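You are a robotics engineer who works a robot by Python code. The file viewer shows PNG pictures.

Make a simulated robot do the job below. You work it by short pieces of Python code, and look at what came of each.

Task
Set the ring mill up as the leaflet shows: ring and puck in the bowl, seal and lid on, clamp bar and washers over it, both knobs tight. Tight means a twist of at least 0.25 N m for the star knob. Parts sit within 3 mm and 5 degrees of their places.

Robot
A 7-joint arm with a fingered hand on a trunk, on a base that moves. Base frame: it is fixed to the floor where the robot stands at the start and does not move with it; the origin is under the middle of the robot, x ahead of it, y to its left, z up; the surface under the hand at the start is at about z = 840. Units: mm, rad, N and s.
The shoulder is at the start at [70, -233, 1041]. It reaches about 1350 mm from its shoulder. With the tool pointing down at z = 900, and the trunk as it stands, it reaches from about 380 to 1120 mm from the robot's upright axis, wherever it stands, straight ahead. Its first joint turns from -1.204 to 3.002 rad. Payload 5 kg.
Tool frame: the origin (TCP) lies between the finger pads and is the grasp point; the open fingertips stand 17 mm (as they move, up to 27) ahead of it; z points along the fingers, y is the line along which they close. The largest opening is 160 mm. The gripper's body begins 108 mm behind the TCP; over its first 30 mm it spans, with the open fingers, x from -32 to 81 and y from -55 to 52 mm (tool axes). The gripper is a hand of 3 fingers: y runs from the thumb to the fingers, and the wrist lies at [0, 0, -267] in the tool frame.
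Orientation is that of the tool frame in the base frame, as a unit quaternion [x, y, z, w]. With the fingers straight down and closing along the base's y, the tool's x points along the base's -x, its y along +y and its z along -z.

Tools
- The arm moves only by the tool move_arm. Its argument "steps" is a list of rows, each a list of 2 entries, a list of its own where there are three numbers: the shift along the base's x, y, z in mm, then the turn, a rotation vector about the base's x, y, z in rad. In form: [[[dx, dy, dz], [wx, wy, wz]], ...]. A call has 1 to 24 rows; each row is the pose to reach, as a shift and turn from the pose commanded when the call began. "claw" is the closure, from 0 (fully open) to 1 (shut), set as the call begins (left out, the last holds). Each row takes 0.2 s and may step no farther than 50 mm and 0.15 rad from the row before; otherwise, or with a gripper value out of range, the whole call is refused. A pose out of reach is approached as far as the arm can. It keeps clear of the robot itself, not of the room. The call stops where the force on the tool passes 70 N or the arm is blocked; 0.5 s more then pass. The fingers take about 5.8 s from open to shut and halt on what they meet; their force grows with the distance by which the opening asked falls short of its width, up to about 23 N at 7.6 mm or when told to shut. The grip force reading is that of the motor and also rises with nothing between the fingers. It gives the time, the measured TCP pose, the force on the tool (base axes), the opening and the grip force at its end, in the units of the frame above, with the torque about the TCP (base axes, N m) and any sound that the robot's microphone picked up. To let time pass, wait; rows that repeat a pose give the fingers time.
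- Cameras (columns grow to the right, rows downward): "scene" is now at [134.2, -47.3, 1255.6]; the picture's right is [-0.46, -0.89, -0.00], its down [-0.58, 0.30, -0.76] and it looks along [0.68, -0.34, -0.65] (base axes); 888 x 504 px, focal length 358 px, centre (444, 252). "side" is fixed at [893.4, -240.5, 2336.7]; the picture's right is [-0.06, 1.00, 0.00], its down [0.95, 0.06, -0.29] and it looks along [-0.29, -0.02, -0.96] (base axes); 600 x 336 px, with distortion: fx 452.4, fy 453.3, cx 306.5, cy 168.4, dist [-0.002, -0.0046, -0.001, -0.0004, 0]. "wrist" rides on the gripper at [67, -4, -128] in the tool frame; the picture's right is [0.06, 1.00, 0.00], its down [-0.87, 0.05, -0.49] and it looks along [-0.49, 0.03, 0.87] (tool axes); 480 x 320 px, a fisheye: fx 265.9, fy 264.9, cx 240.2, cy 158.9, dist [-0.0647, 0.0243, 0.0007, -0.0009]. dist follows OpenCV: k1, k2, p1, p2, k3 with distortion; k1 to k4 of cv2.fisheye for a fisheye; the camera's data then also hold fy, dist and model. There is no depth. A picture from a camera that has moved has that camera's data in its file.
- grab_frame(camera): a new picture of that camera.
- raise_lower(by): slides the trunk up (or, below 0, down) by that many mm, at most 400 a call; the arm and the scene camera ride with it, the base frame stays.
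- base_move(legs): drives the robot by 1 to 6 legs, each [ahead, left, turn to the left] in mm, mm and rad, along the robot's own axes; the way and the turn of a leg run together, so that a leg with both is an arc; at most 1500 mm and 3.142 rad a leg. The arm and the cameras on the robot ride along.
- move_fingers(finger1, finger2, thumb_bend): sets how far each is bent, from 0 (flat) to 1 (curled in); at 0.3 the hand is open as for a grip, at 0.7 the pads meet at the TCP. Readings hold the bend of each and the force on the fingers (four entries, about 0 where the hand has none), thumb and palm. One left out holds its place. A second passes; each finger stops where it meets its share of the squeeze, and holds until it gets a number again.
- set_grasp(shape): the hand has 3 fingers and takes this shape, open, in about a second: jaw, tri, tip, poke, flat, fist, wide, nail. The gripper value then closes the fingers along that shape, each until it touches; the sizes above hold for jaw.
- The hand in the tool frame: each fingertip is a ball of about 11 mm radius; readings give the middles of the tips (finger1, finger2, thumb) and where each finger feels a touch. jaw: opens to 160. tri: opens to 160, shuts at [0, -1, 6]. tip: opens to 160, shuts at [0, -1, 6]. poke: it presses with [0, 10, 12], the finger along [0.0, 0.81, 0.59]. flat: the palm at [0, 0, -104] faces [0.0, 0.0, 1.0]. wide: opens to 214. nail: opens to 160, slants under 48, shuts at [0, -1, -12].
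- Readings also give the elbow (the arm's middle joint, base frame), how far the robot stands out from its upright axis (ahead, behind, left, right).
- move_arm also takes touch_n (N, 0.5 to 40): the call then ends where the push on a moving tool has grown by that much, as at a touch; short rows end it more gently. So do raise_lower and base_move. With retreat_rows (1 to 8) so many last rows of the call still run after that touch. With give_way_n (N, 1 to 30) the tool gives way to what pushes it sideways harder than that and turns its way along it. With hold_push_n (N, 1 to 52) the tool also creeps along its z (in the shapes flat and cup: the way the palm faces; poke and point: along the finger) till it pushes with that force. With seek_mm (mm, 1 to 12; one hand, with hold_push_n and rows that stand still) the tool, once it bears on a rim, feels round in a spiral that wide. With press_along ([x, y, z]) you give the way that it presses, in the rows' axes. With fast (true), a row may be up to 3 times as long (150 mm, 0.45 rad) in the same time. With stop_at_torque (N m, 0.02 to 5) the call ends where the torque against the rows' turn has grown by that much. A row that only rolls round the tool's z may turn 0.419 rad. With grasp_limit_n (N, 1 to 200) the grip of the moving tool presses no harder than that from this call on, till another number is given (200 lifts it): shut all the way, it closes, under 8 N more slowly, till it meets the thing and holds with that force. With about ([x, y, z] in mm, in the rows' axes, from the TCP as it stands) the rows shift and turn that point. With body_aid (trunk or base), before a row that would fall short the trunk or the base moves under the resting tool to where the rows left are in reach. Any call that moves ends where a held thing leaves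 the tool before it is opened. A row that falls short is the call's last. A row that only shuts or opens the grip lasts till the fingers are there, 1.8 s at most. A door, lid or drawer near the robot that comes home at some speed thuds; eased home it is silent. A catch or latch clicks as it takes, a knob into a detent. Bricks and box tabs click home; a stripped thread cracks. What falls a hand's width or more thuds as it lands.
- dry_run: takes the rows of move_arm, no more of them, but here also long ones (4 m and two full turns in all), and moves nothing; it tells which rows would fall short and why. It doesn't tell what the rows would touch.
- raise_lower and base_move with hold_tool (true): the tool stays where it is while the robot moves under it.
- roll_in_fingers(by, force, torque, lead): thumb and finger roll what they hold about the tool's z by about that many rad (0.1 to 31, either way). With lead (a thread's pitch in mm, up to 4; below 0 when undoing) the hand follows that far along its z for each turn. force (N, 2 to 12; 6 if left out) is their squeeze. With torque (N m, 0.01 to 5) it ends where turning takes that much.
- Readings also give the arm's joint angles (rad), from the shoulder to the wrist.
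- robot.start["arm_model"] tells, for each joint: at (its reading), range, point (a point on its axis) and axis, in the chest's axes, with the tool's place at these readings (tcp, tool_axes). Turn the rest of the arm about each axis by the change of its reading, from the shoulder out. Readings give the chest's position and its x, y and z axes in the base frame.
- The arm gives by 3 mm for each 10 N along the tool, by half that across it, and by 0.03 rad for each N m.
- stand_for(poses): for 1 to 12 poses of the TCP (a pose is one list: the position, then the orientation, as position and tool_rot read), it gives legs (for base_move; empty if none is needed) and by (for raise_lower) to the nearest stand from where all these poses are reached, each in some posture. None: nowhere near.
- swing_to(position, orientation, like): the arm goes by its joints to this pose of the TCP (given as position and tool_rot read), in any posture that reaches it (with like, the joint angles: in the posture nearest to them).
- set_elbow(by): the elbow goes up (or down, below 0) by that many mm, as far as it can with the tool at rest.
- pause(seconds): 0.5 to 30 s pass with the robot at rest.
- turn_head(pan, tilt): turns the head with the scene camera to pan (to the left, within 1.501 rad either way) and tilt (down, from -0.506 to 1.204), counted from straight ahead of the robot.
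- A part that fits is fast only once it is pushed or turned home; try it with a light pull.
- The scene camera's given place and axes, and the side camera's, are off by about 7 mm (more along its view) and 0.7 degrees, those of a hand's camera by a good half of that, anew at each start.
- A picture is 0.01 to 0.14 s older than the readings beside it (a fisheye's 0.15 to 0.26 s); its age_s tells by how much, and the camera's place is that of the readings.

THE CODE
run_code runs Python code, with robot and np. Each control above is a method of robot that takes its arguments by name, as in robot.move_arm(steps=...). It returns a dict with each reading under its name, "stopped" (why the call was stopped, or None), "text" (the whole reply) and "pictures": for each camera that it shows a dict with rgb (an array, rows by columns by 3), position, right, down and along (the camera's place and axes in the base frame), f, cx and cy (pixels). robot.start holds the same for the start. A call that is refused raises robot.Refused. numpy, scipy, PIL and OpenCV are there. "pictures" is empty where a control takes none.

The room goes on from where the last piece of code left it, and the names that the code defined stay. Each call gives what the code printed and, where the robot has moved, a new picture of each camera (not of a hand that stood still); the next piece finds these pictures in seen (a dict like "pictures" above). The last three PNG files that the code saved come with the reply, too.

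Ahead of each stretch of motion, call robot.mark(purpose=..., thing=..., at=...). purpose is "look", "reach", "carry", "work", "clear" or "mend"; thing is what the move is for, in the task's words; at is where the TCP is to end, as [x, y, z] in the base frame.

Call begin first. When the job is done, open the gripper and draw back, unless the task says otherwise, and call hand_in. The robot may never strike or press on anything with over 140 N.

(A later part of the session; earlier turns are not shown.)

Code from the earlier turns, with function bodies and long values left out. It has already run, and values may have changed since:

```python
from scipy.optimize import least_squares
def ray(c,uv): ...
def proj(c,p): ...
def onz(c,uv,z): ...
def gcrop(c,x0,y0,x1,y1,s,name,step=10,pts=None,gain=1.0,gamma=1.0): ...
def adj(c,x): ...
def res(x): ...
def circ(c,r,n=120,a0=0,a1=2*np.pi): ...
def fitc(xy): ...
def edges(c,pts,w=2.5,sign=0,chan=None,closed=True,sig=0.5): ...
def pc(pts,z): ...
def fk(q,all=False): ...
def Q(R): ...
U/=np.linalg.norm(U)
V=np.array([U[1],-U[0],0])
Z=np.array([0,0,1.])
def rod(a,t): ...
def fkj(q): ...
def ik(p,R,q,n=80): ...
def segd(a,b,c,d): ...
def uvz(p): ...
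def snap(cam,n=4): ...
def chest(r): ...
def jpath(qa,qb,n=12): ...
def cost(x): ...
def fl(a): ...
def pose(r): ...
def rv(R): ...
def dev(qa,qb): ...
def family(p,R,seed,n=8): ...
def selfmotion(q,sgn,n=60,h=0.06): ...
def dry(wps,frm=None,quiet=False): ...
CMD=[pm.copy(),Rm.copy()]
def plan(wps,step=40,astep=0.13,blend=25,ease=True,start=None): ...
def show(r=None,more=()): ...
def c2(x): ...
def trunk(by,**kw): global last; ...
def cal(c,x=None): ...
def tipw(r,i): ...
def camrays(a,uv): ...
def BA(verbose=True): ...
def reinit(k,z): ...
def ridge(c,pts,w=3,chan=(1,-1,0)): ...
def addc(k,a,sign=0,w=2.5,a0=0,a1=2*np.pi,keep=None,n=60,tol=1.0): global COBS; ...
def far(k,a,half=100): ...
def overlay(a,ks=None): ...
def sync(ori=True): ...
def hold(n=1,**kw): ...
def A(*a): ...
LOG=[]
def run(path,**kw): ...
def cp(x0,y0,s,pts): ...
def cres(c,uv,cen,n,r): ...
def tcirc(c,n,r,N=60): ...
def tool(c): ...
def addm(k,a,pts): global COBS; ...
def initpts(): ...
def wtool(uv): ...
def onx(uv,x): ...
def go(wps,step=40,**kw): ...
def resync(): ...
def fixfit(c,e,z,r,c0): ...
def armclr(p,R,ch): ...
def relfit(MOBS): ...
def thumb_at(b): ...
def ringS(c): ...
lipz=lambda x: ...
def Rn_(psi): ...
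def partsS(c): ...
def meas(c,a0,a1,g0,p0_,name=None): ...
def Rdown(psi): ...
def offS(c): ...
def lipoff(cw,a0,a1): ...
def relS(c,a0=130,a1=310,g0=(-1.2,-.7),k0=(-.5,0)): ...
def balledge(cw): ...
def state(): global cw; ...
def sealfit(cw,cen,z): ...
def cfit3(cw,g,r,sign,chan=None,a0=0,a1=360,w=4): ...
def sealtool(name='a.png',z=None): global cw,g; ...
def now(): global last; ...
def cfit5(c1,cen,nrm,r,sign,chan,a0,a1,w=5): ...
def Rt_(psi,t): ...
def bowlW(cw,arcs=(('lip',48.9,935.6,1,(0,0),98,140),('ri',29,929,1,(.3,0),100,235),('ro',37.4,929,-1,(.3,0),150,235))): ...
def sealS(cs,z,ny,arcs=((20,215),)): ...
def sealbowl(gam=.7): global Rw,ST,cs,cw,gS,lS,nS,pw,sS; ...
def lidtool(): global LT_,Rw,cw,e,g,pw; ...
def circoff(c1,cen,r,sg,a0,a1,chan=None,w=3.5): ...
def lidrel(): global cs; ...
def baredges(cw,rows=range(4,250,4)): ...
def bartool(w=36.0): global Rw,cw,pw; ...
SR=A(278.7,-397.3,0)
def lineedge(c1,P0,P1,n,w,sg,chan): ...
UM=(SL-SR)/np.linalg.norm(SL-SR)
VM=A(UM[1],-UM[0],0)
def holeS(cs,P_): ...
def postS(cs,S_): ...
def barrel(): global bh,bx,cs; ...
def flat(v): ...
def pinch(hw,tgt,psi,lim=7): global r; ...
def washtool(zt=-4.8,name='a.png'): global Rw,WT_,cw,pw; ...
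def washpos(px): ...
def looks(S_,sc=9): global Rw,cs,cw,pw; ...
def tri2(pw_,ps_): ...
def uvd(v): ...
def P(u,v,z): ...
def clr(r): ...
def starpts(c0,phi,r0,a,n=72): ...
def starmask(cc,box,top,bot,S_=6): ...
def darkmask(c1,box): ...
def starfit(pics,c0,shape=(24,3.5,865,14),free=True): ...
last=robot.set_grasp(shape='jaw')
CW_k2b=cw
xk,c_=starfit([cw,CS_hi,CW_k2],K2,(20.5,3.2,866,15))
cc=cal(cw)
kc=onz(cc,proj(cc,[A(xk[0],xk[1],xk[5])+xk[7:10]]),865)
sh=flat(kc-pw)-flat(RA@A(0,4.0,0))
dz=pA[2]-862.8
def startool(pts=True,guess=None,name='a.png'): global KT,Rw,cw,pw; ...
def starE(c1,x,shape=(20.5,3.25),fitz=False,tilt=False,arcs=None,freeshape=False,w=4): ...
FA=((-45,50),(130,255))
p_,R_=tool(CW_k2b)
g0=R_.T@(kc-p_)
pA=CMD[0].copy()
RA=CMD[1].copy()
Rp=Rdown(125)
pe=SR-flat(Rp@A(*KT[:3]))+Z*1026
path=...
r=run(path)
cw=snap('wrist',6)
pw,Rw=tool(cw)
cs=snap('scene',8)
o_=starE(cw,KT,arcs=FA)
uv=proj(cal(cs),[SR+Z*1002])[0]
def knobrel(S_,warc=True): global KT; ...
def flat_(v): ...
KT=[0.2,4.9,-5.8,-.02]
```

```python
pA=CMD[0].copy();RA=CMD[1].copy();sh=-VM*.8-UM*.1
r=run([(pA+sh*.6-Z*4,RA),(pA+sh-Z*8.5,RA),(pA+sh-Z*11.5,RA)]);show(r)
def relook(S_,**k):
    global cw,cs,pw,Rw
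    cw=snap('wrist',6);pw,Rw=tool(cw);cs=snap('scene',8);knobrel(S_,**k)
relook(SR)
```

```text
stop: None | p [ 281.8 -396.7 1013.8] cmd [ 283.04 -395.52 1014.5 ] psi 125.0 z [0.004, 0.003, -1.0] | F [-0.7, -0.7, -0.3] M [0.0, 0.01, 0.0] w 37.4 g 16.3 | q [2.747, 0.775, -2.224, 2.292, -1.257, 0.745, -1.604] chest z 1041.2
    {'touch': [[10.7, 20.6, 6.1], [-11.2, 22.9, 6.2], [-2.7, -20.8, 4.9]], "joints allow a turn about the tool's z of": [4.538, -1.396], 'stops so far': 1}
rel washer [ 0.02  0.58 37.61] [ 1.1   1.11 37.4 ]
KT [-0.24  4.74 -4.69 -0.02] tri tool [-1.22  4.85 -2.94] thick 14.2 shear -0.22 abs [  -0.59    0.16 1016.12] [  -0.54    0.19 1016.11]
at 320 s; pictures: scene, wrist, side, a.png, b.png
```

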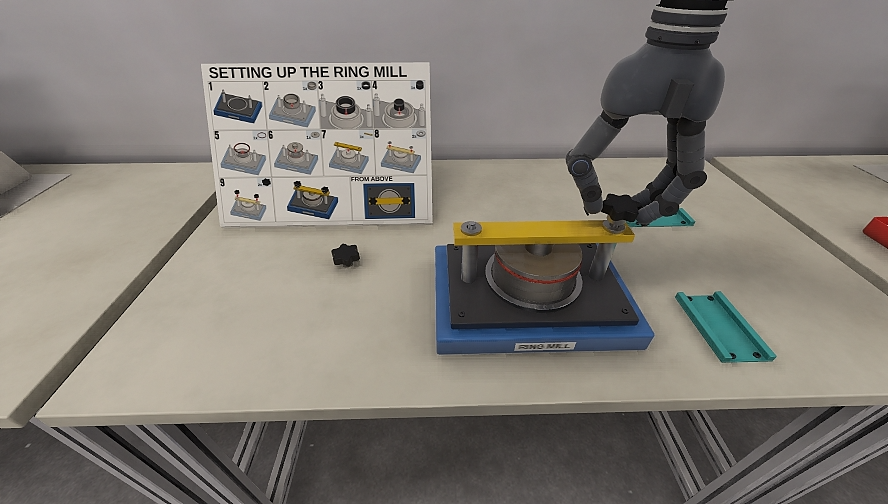

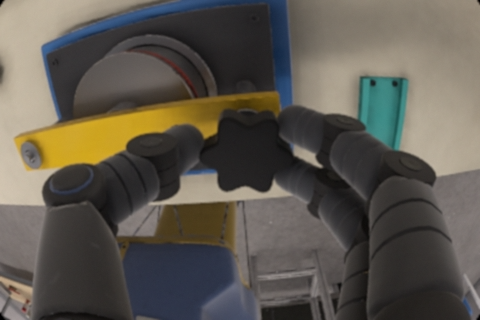

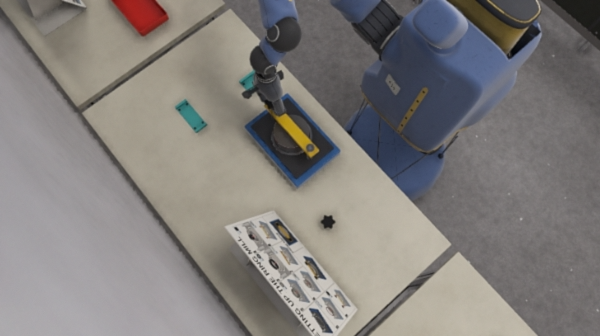

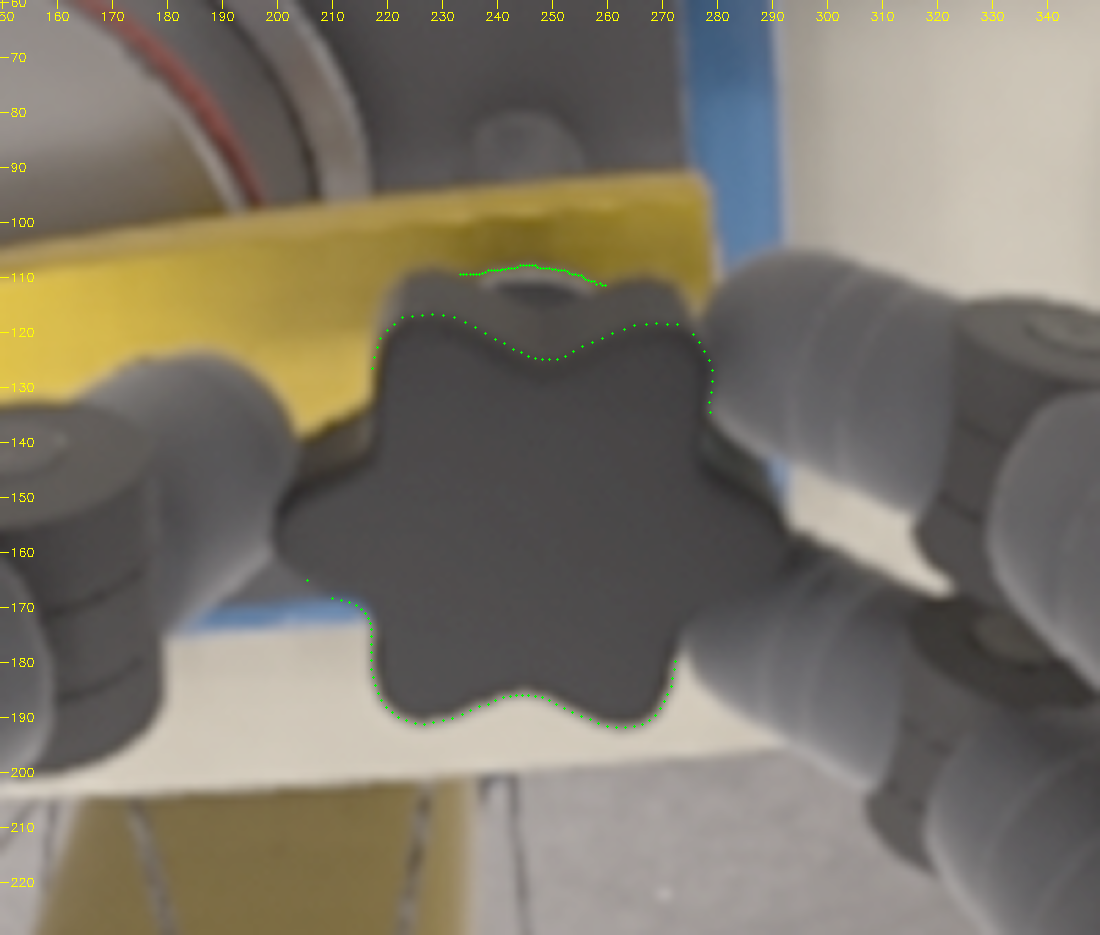

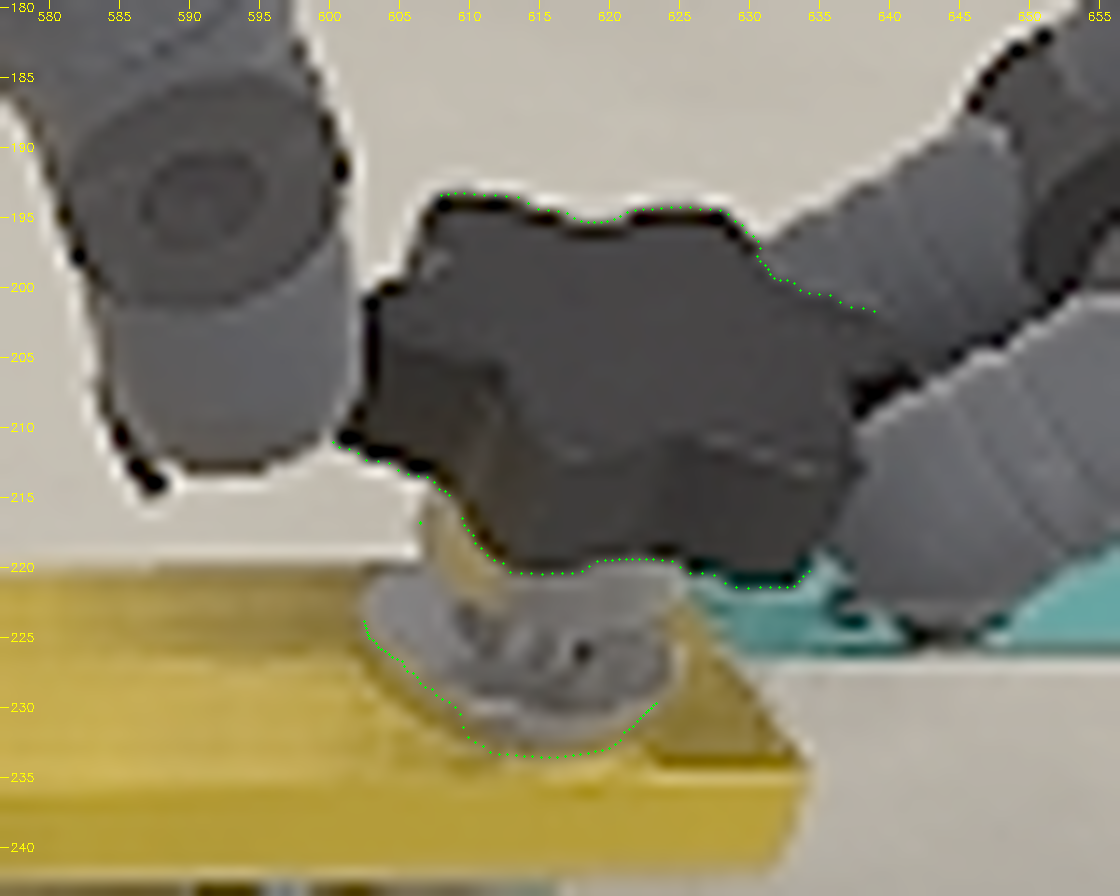

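```python
looks(SR)
```

```text
at 320 s; pictures: b.png, a.png
```

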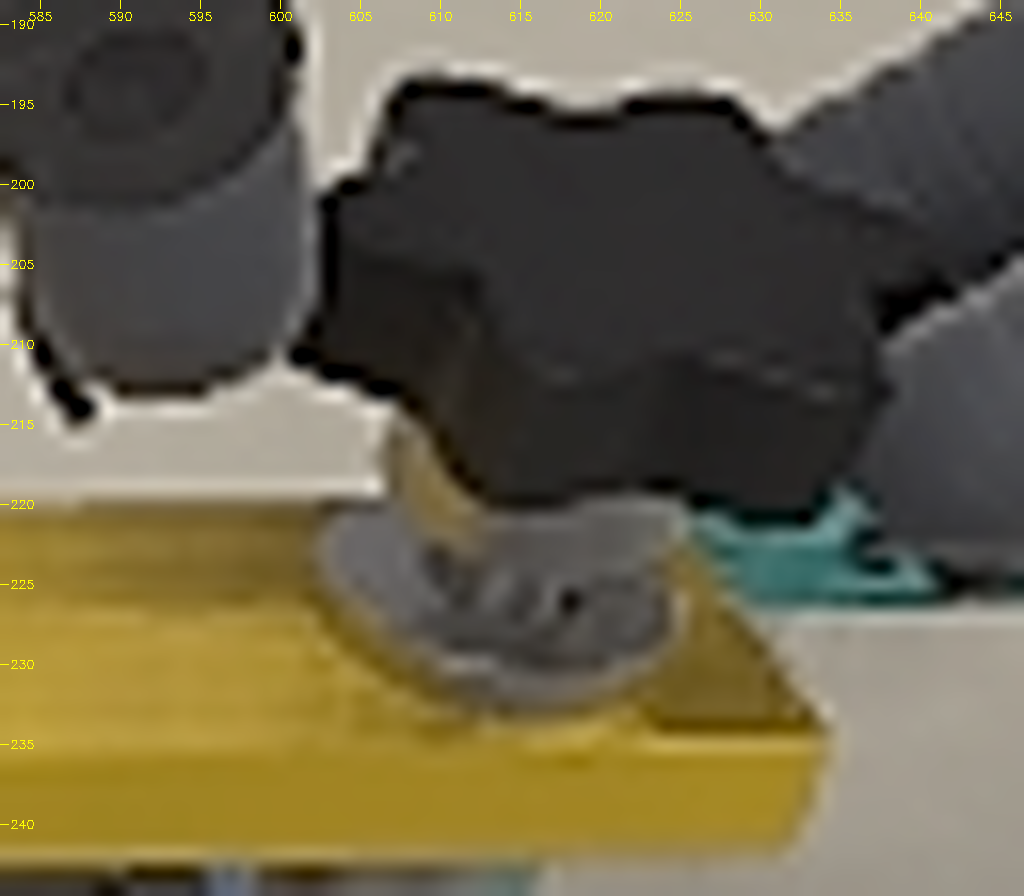

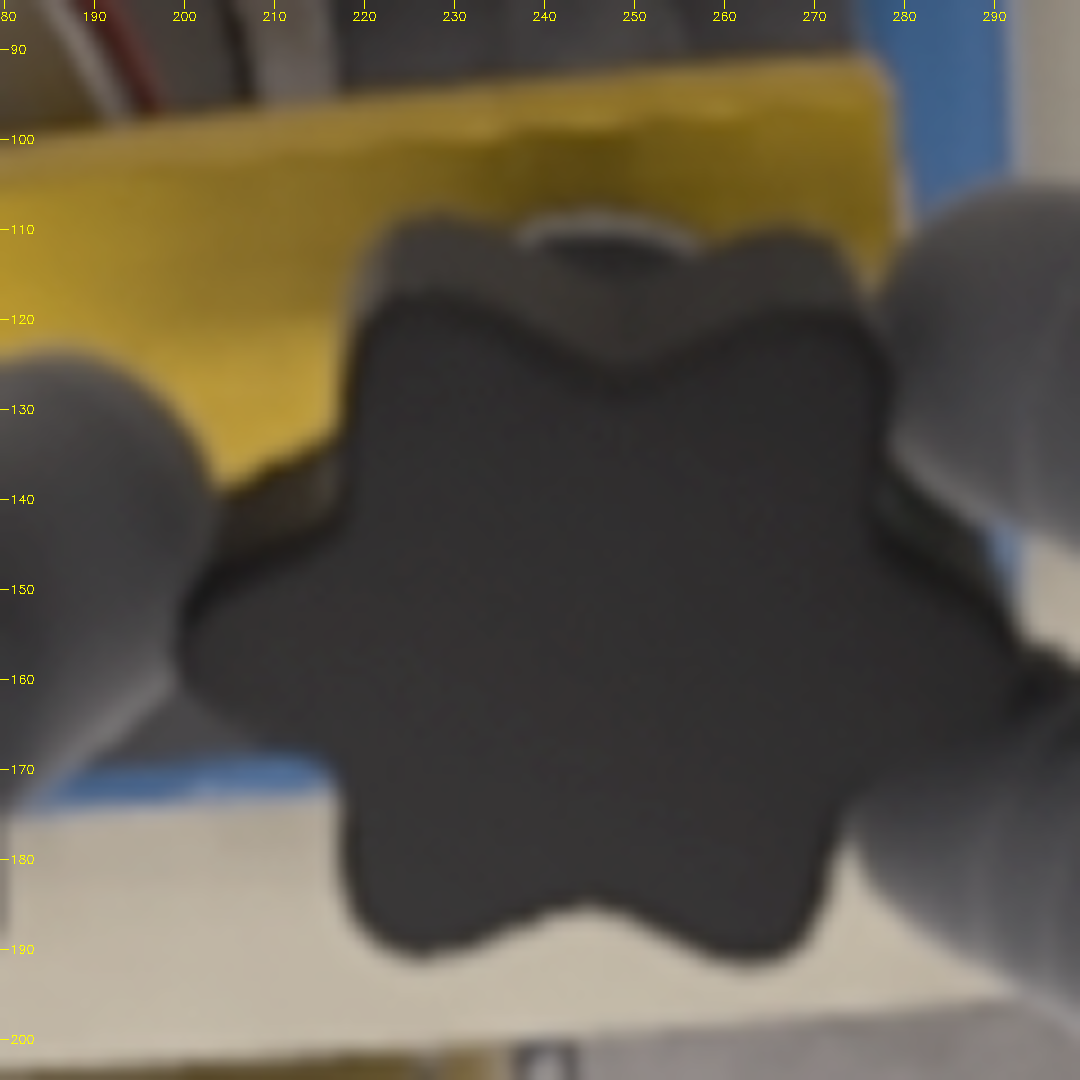

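```python
robot.mark(purpose='carry',thing='star knob',at=[283,-395.5,1010])
r=hold(6,hold_push_n=3);show(r,('finger forces','fingertips'));print(r['text'][:300])
looks(SR)
```

```text
stop: None | p [ 282.3 -396.6 1011.8] cmd [ 282.3 -396.6 1011.8] psi 125.0 z [0.003, 0.001, -1.0] | F [0.7, -5.4, 2.0] M [-0.08, 0.1, -0.01] w 37.9 g 23.1 | q [2.744, 0.773, -2.222, 2.295, -1.257, 0.74, -1.6] chest z 1041.2 ('finger forces', [11.6, 11.9, 0.0, 0.0, 20.2, 0.1]) ('fingertips', [[15.1, 28.2, 5.3], [-15.7, 30.2, 6.6], [0.2, -29.4, 4.1]])
    {'mean force': [0.03, -3.96, 0.74], 'touch': [[11.2, 22.0, 5.5], [-11.0, 23.4, 5.4], [-2.2, -21.4, 4.2]], "joints allow a turn about the tool's z of": [4.538, -1.396], 'stops so far': 1}
t: 321.4
position: [282.3, -396.6, 1011.8]
tool_rot: [0.887, -0.462, 0.001, -0.001]
contact_force: [0.7, -5.4, 2.0]
mean force: [0.03, -3.96, 0.74]
moment: [-0.08, 0.1, -0.01]
width: 37.9
grasp_force: 23.1
shape: jaw
bend: [0.61, 0.6, 0.61]
finger forces: [11.6, 11.9, 0.0, 0.0, 20.2, 0.1]
fingertips
at 321 s; pictures: scene, wrist, side, b.png, a.png
```

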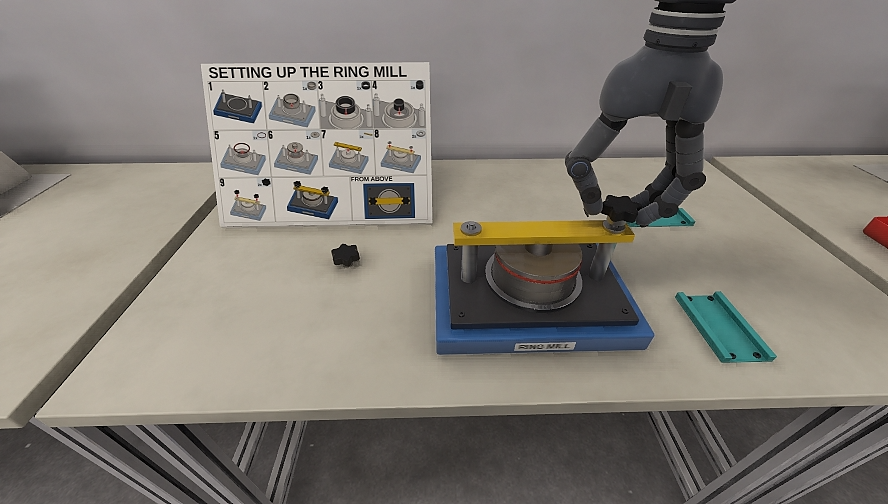

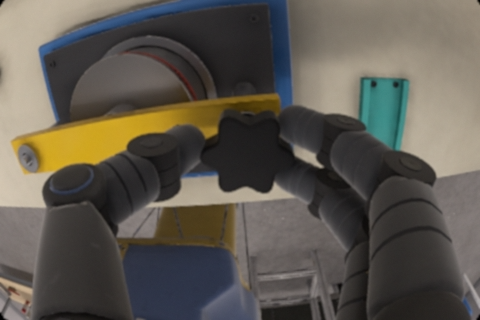

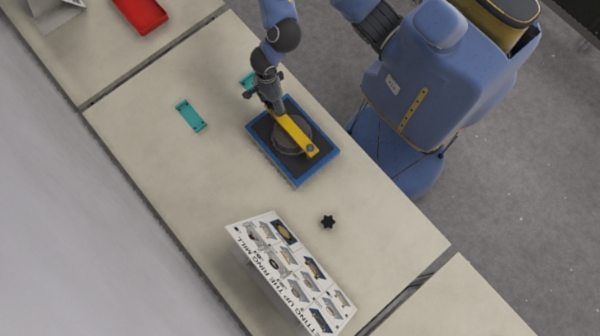

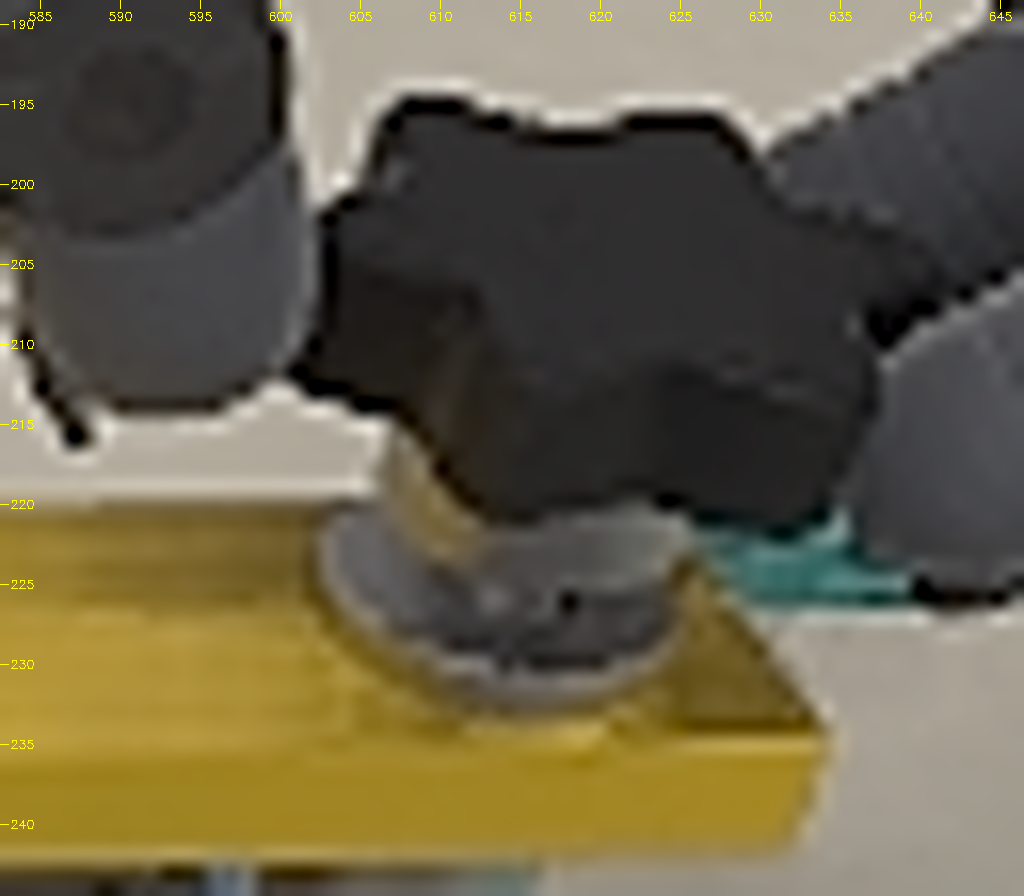

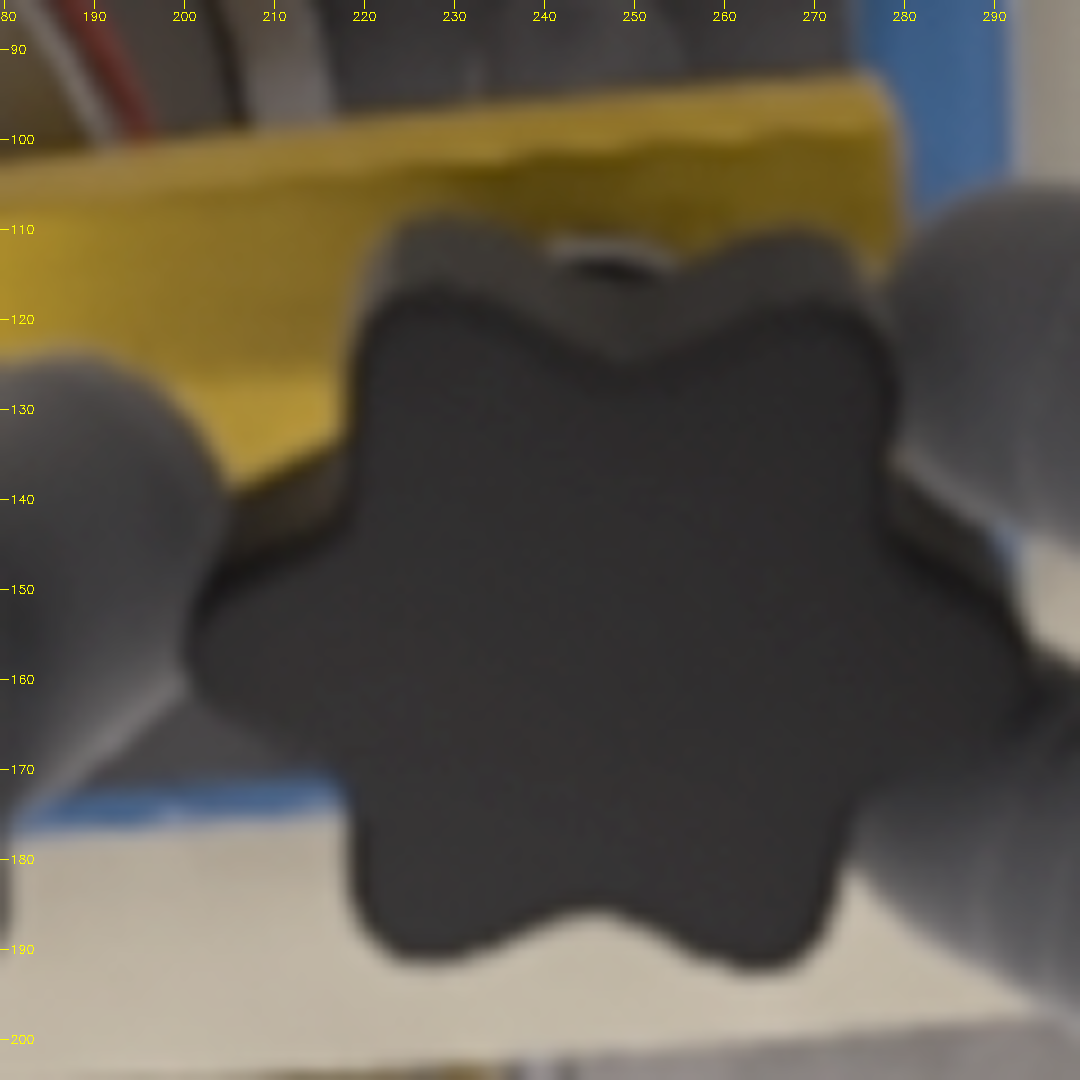

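```python
KA=A(-1.3,5.0,0)
def psi_of(R): return np.degrees(np.arctan2(-R[0,1],R[1,1]))
def turn(deg,n,shift=(0,0,0),ka=None,ns=4,**kw):
    # deg>0: clockwise seen from above
    global last
    ka=KA if ka is None else ka
    p,R=pose(last);ab=R@ka;sh=np.array(shift,float)
    steps=[[fl(sh*min(1,(i+1)/ns)),[0,0,float(-np.radians(deg)*(i+1)/n)]] for i in range(n)]
    r=robot.move_arm(steps=steps,about=fl(ab),**kw);last=r;LOG.append(r)
    CMD[0],CMD[1]=pose(r)
    show(r,('finger forces','fingertips'));p,R=pose(r);print('axis',p+R@ka)
    return r
robot.mark(purpose='work',thing='star knob',at=[279,-397,1010])
r=turn(120,15,shift=(0,-.6,0),hold_push_n=4,stop_at_torque=0.35)
looks(SR)
```

```text
stop: None | p [ 276.5 -402.1 1012.8] cmd [ 276.5 -402.1 1012.8] psi 5.0 z [-0.002, 0.008, -1.0] | F [-1.3, 3.3, 3.8] M [0.12, 0.0, 0.06] w 38.1 g 23.3 | q [2.632, 0.836, -2.075, 2.285, -1.393, 0.724, 0.457] chest z 1041.2 ('finger forces', [12.7, 12.0, 0.0, 0.0, 18.8, 0.1]) ('fingertips', [[15.1, 28.2, 5.3], [-15.7, 30.2, 6.6], [0.2, -29.4, 4.1]])
    {'touch': [[10.4, 22.3, 6.3], [-11.8, 23.5, 4.7], [-2.8, -21.2, 3.6]], "joints allow a turn about the tool's z of": [2.443, -3.491], 'stops so far': 1}
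axis [ 277.36 -397.01 1012.84]
at 325 s; pictures: scene, wrist, side, b.png, a.png
```

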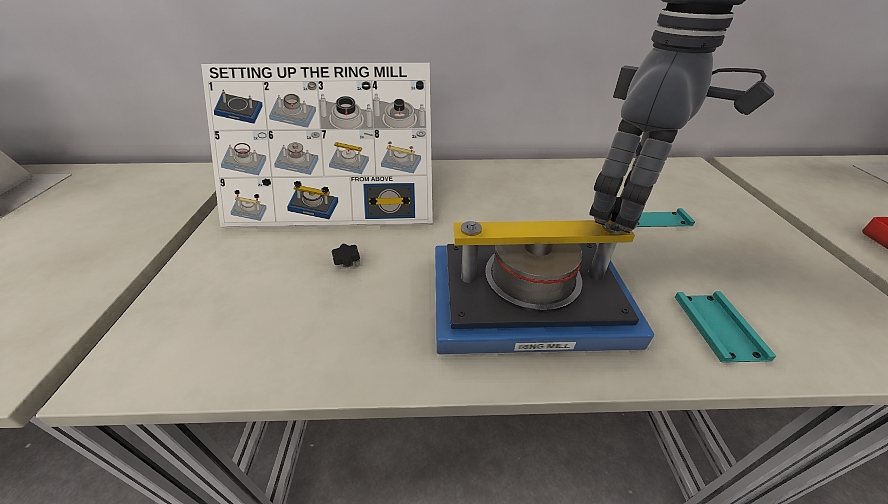

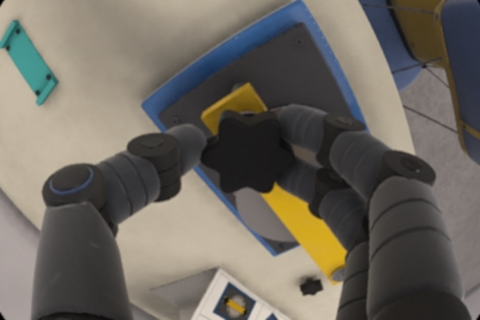

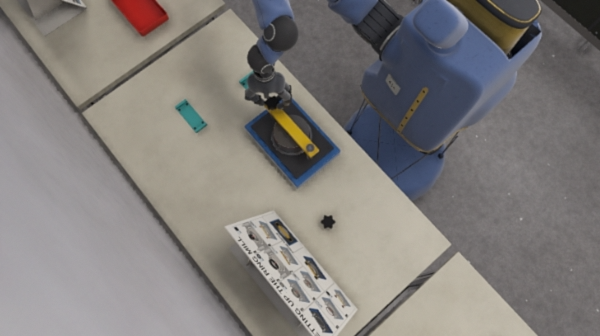

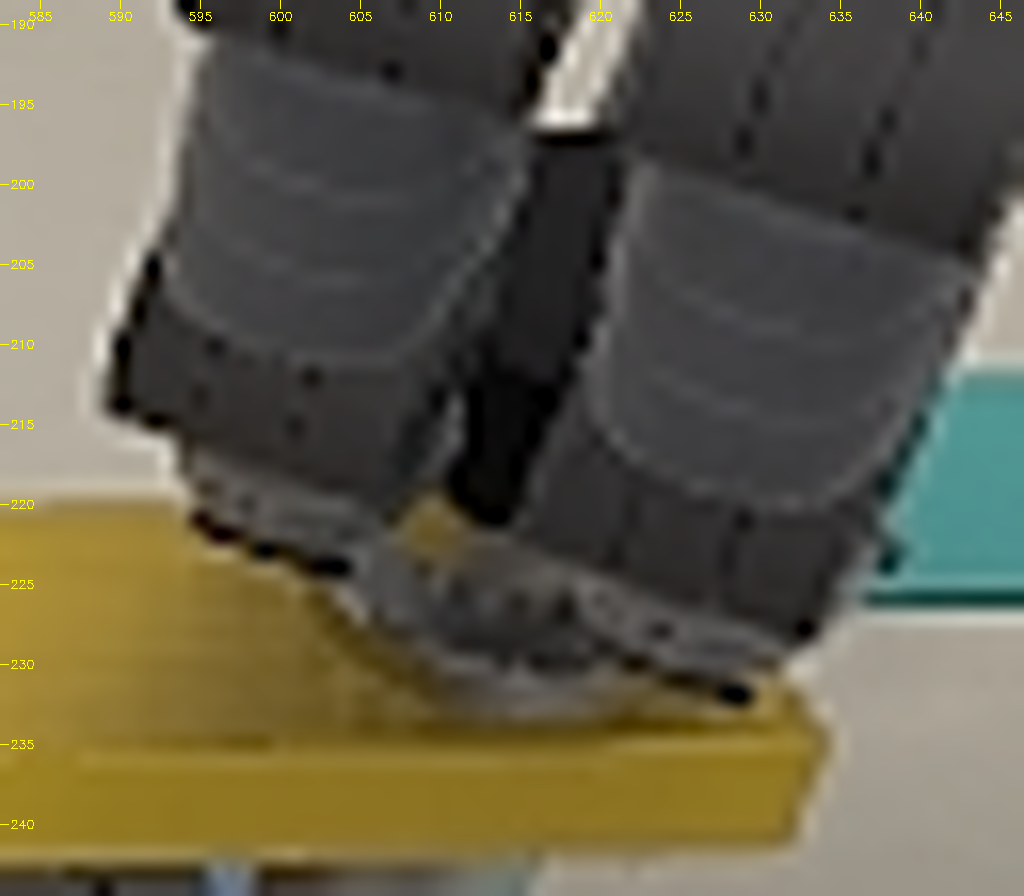

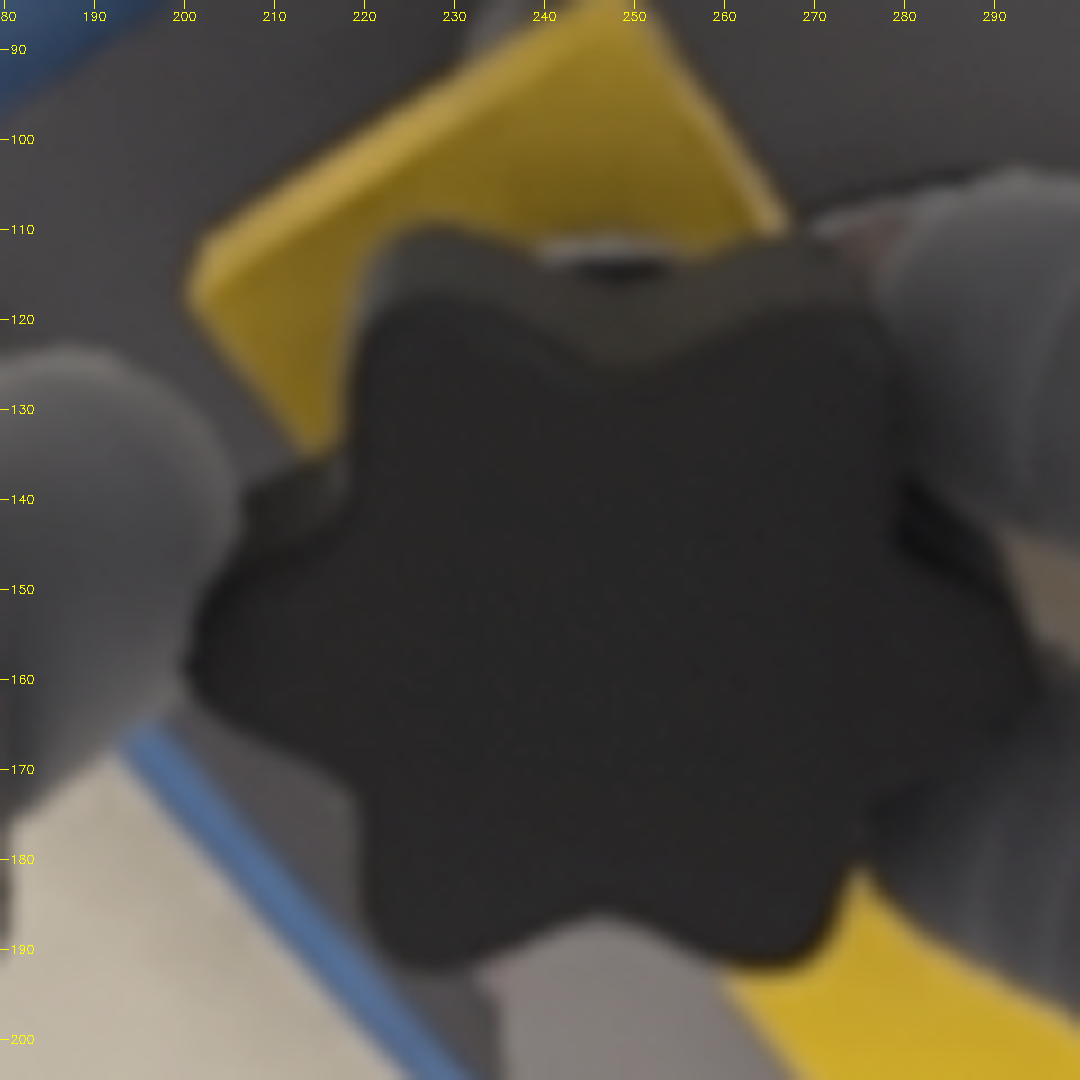

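```python
try:
    r=turn(130,9,hold_push_n=4,stop_at_torque=0.3)
except robot.Refused as e:
    print(e); r=turn(130,16,hold_push_n=4,stop_at_torque=0.3)
looks(SR);print(pw)
```

```text
stop: None | p [ 275.6 -393.1 1011.3] cmd [ 275.6 -393.1 1011.3] psi -125.0 z [0.009, 0.0, -1.0] | F [5.9, 0.6, 2.8] M [-0.12, -0.14, 0.04] w 37.8 g 23.3 | q [2.541, 0.869, -1.932, 2.306, -1.473, 0.709, 2.751] chest z 1041.5 ('finger forces', [13.1, 12.0, 0.1, 0.0, 18.6, 0.0]) ('fingertips', [[15.1, 28.2, 5.3], [-15.3, 31.1, 6.3], [0.2, -29.4, 4.1]])
    {'touch': [[11.1, 22.5, 6.3], [-11.5, 23.3, 5.6], [-3.0, -20.7, 3.4]], "joints allow a turn about the tool's z of": [0.175, -5.76], 'stops so far': 1}
axis [ 278.95 -397.03 1011.33]
[ 276.15 -392.73 1009.84]
at 327 s; pictures: scene, wrist, side, b.png, a.png
```

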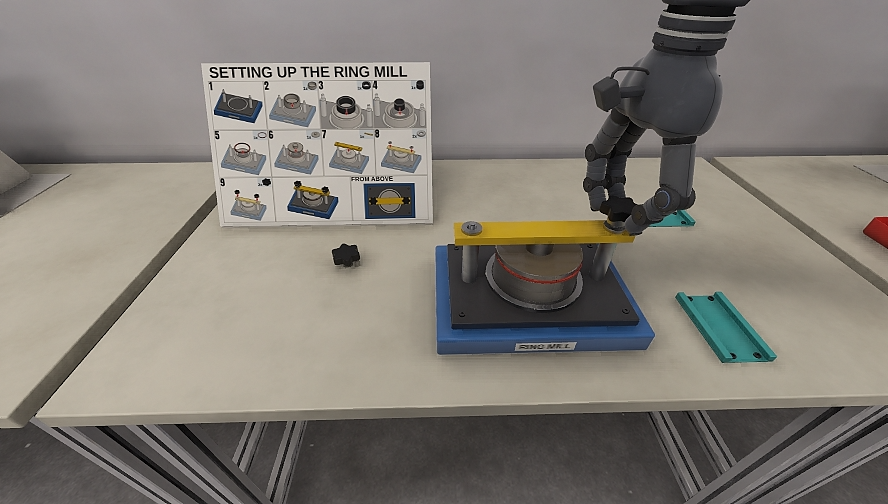

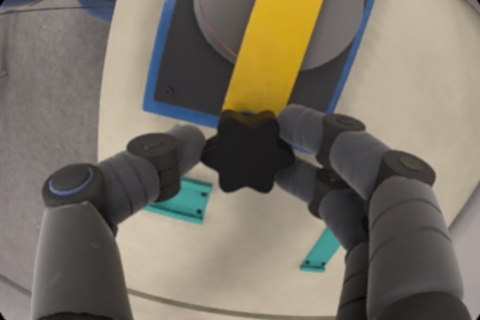

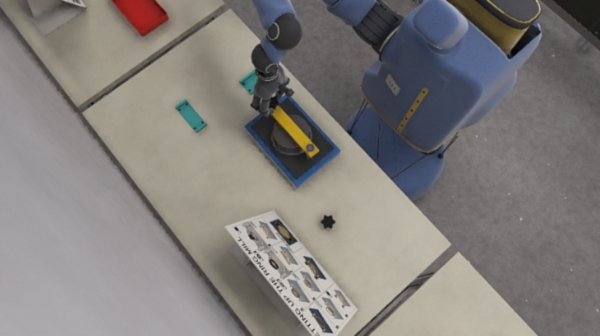

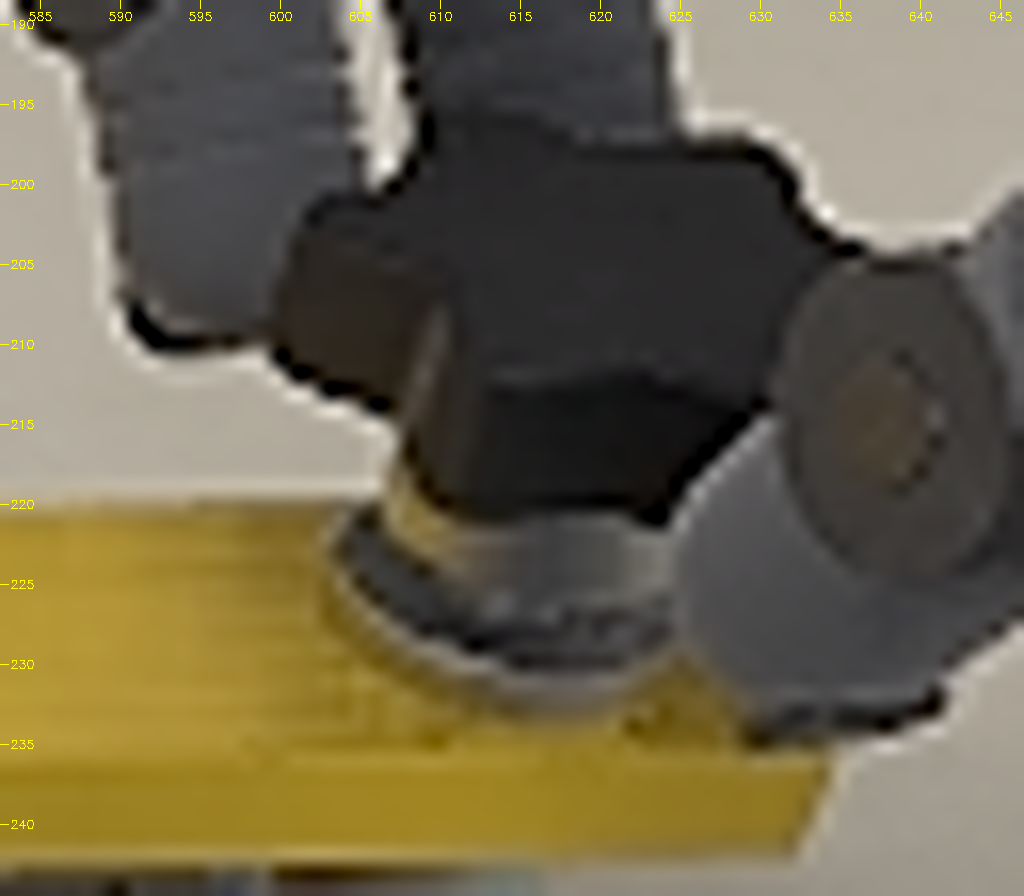

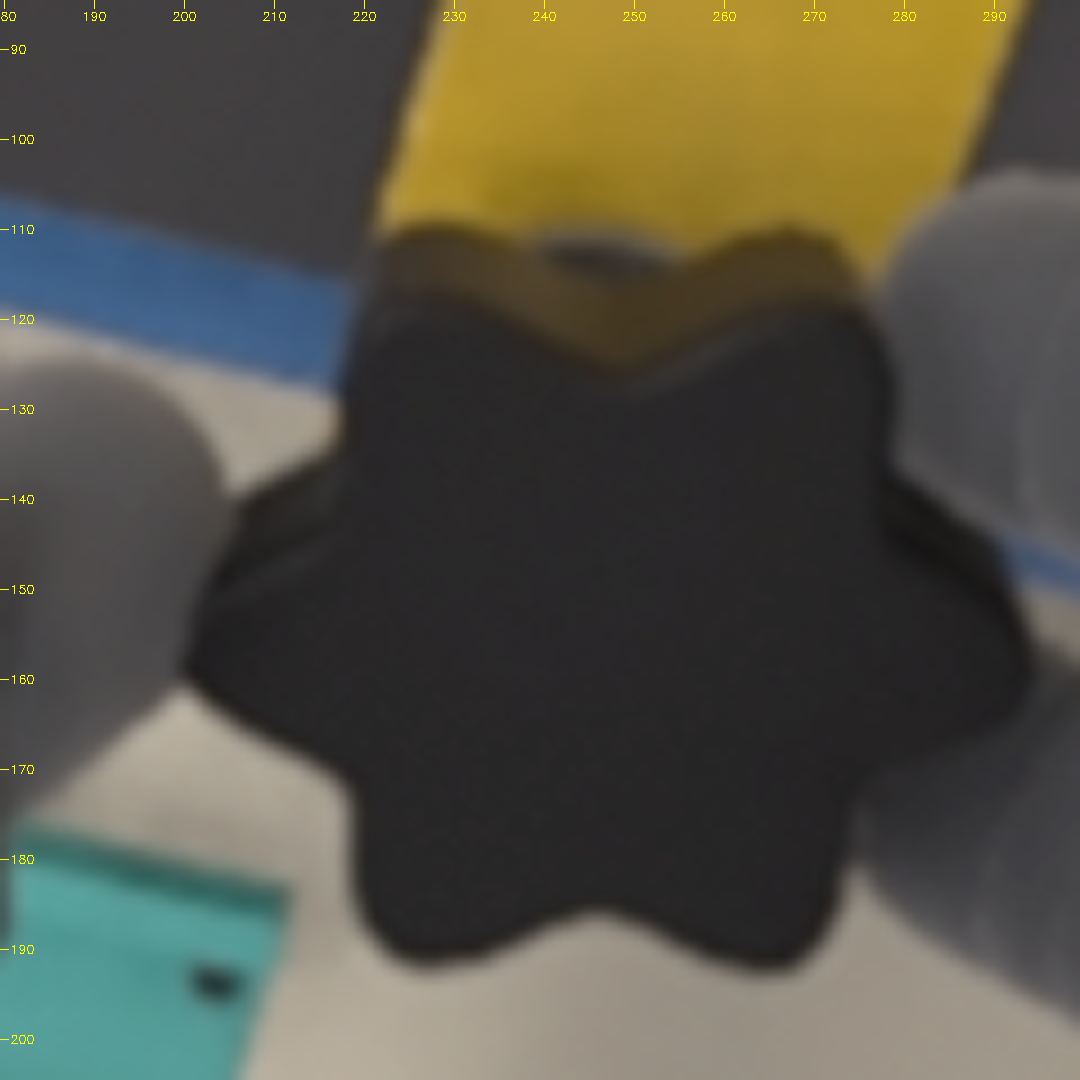

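```python
def turn(deg,n,shift=(0,0,0),ka=None,ns=4,wait=0,ease=True,**kw):
    global last
    ka=KA if ka is None else ka
    p,R=pose(last);ab=R@ka;sh=np.array(shift,float)
    w=np.ones(n)
    if ease and n>=4:w[0]=.6;w[-1]=.6
    s=np.cumsum(w)/w.sum()
    steps=[[[0,0,0],[0,0,0]]]*wait+[[fl(sh*min(1,(i+1)/ns)),[0,0,float(-np.radians(deg)*s[i])]] for i in range(n)]
    r=robot.move_arm(steps=steps,about=fl(ab),**kw);last=r;LOG.append(r)
    CMD[0],CMD[1]=pose(r)
    show(r,('finger forces','fingertips'));p,R=pose(r);print('axis',p+R@ka,'t',r['t'])
    return r
def kpose():
    global KT,cw,pw,Rw
    cw=snap('wrist',6);pw,Rw=tool(cw)
    o=starE(cw,KT,arcs=FA,fitz=True);KT=o[0];print('KT',KT,'deg %.1f'%np.degrees(KT[3]),'world',pw+Rw@KT[:3])
    gcrop(cw,150,60,350,230,5,'a.png',pts=o[4],gamma=.6)
kpose()
robot.mark(purpose='work',thing='star knob',at=[279,-392,1011])
try: r=turn(-300,15,shift=(.3,0,.7),ns=15,wait=1,claw=.61)
except robot.Refused as e: print(e)
looks(SR);kpose()
```

```text
KT [ 0.75  5.07 -6.72 -0.04] deg -2.5 world [ 280.69 -395.03 1016.59]
stop: None | p [ 278.5 -393.9 1010.6] cmd [ 278.5 -393.9 1010.6] psi 175.0 z [0.0, -0.0, -1.0] | F [0.2, 0.1, 0.7] M [-0.01, -0.01, 0.0] w 62.9 g 0.1 | q [2.737, 0.782, -2.206, 2.304, -1.267, 0.742, -2.47] chest z 1039.1 ('finger forces', [0.1, 0.0, 0.1, 0.0, 0.0, 0.0]) ('fingertips', [[14.7, 42.2, 6.0], [-15.4, 41.5, 6.6], [0.6, -42.9, 3.2]])
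    {"joints allow a turn about the tool's z of": [5.411, -0.524], 'stops so far': 1}
axis [ 276.77 -398.77 1010.6 ] t 332.6
KT [ 2.27  6.38 -7.08 -0.07] deg -4.1 world [ 280.21 -398.59 1017.67]
at 333 s; pictures: scene, wrist, side, b.png, a.png
```

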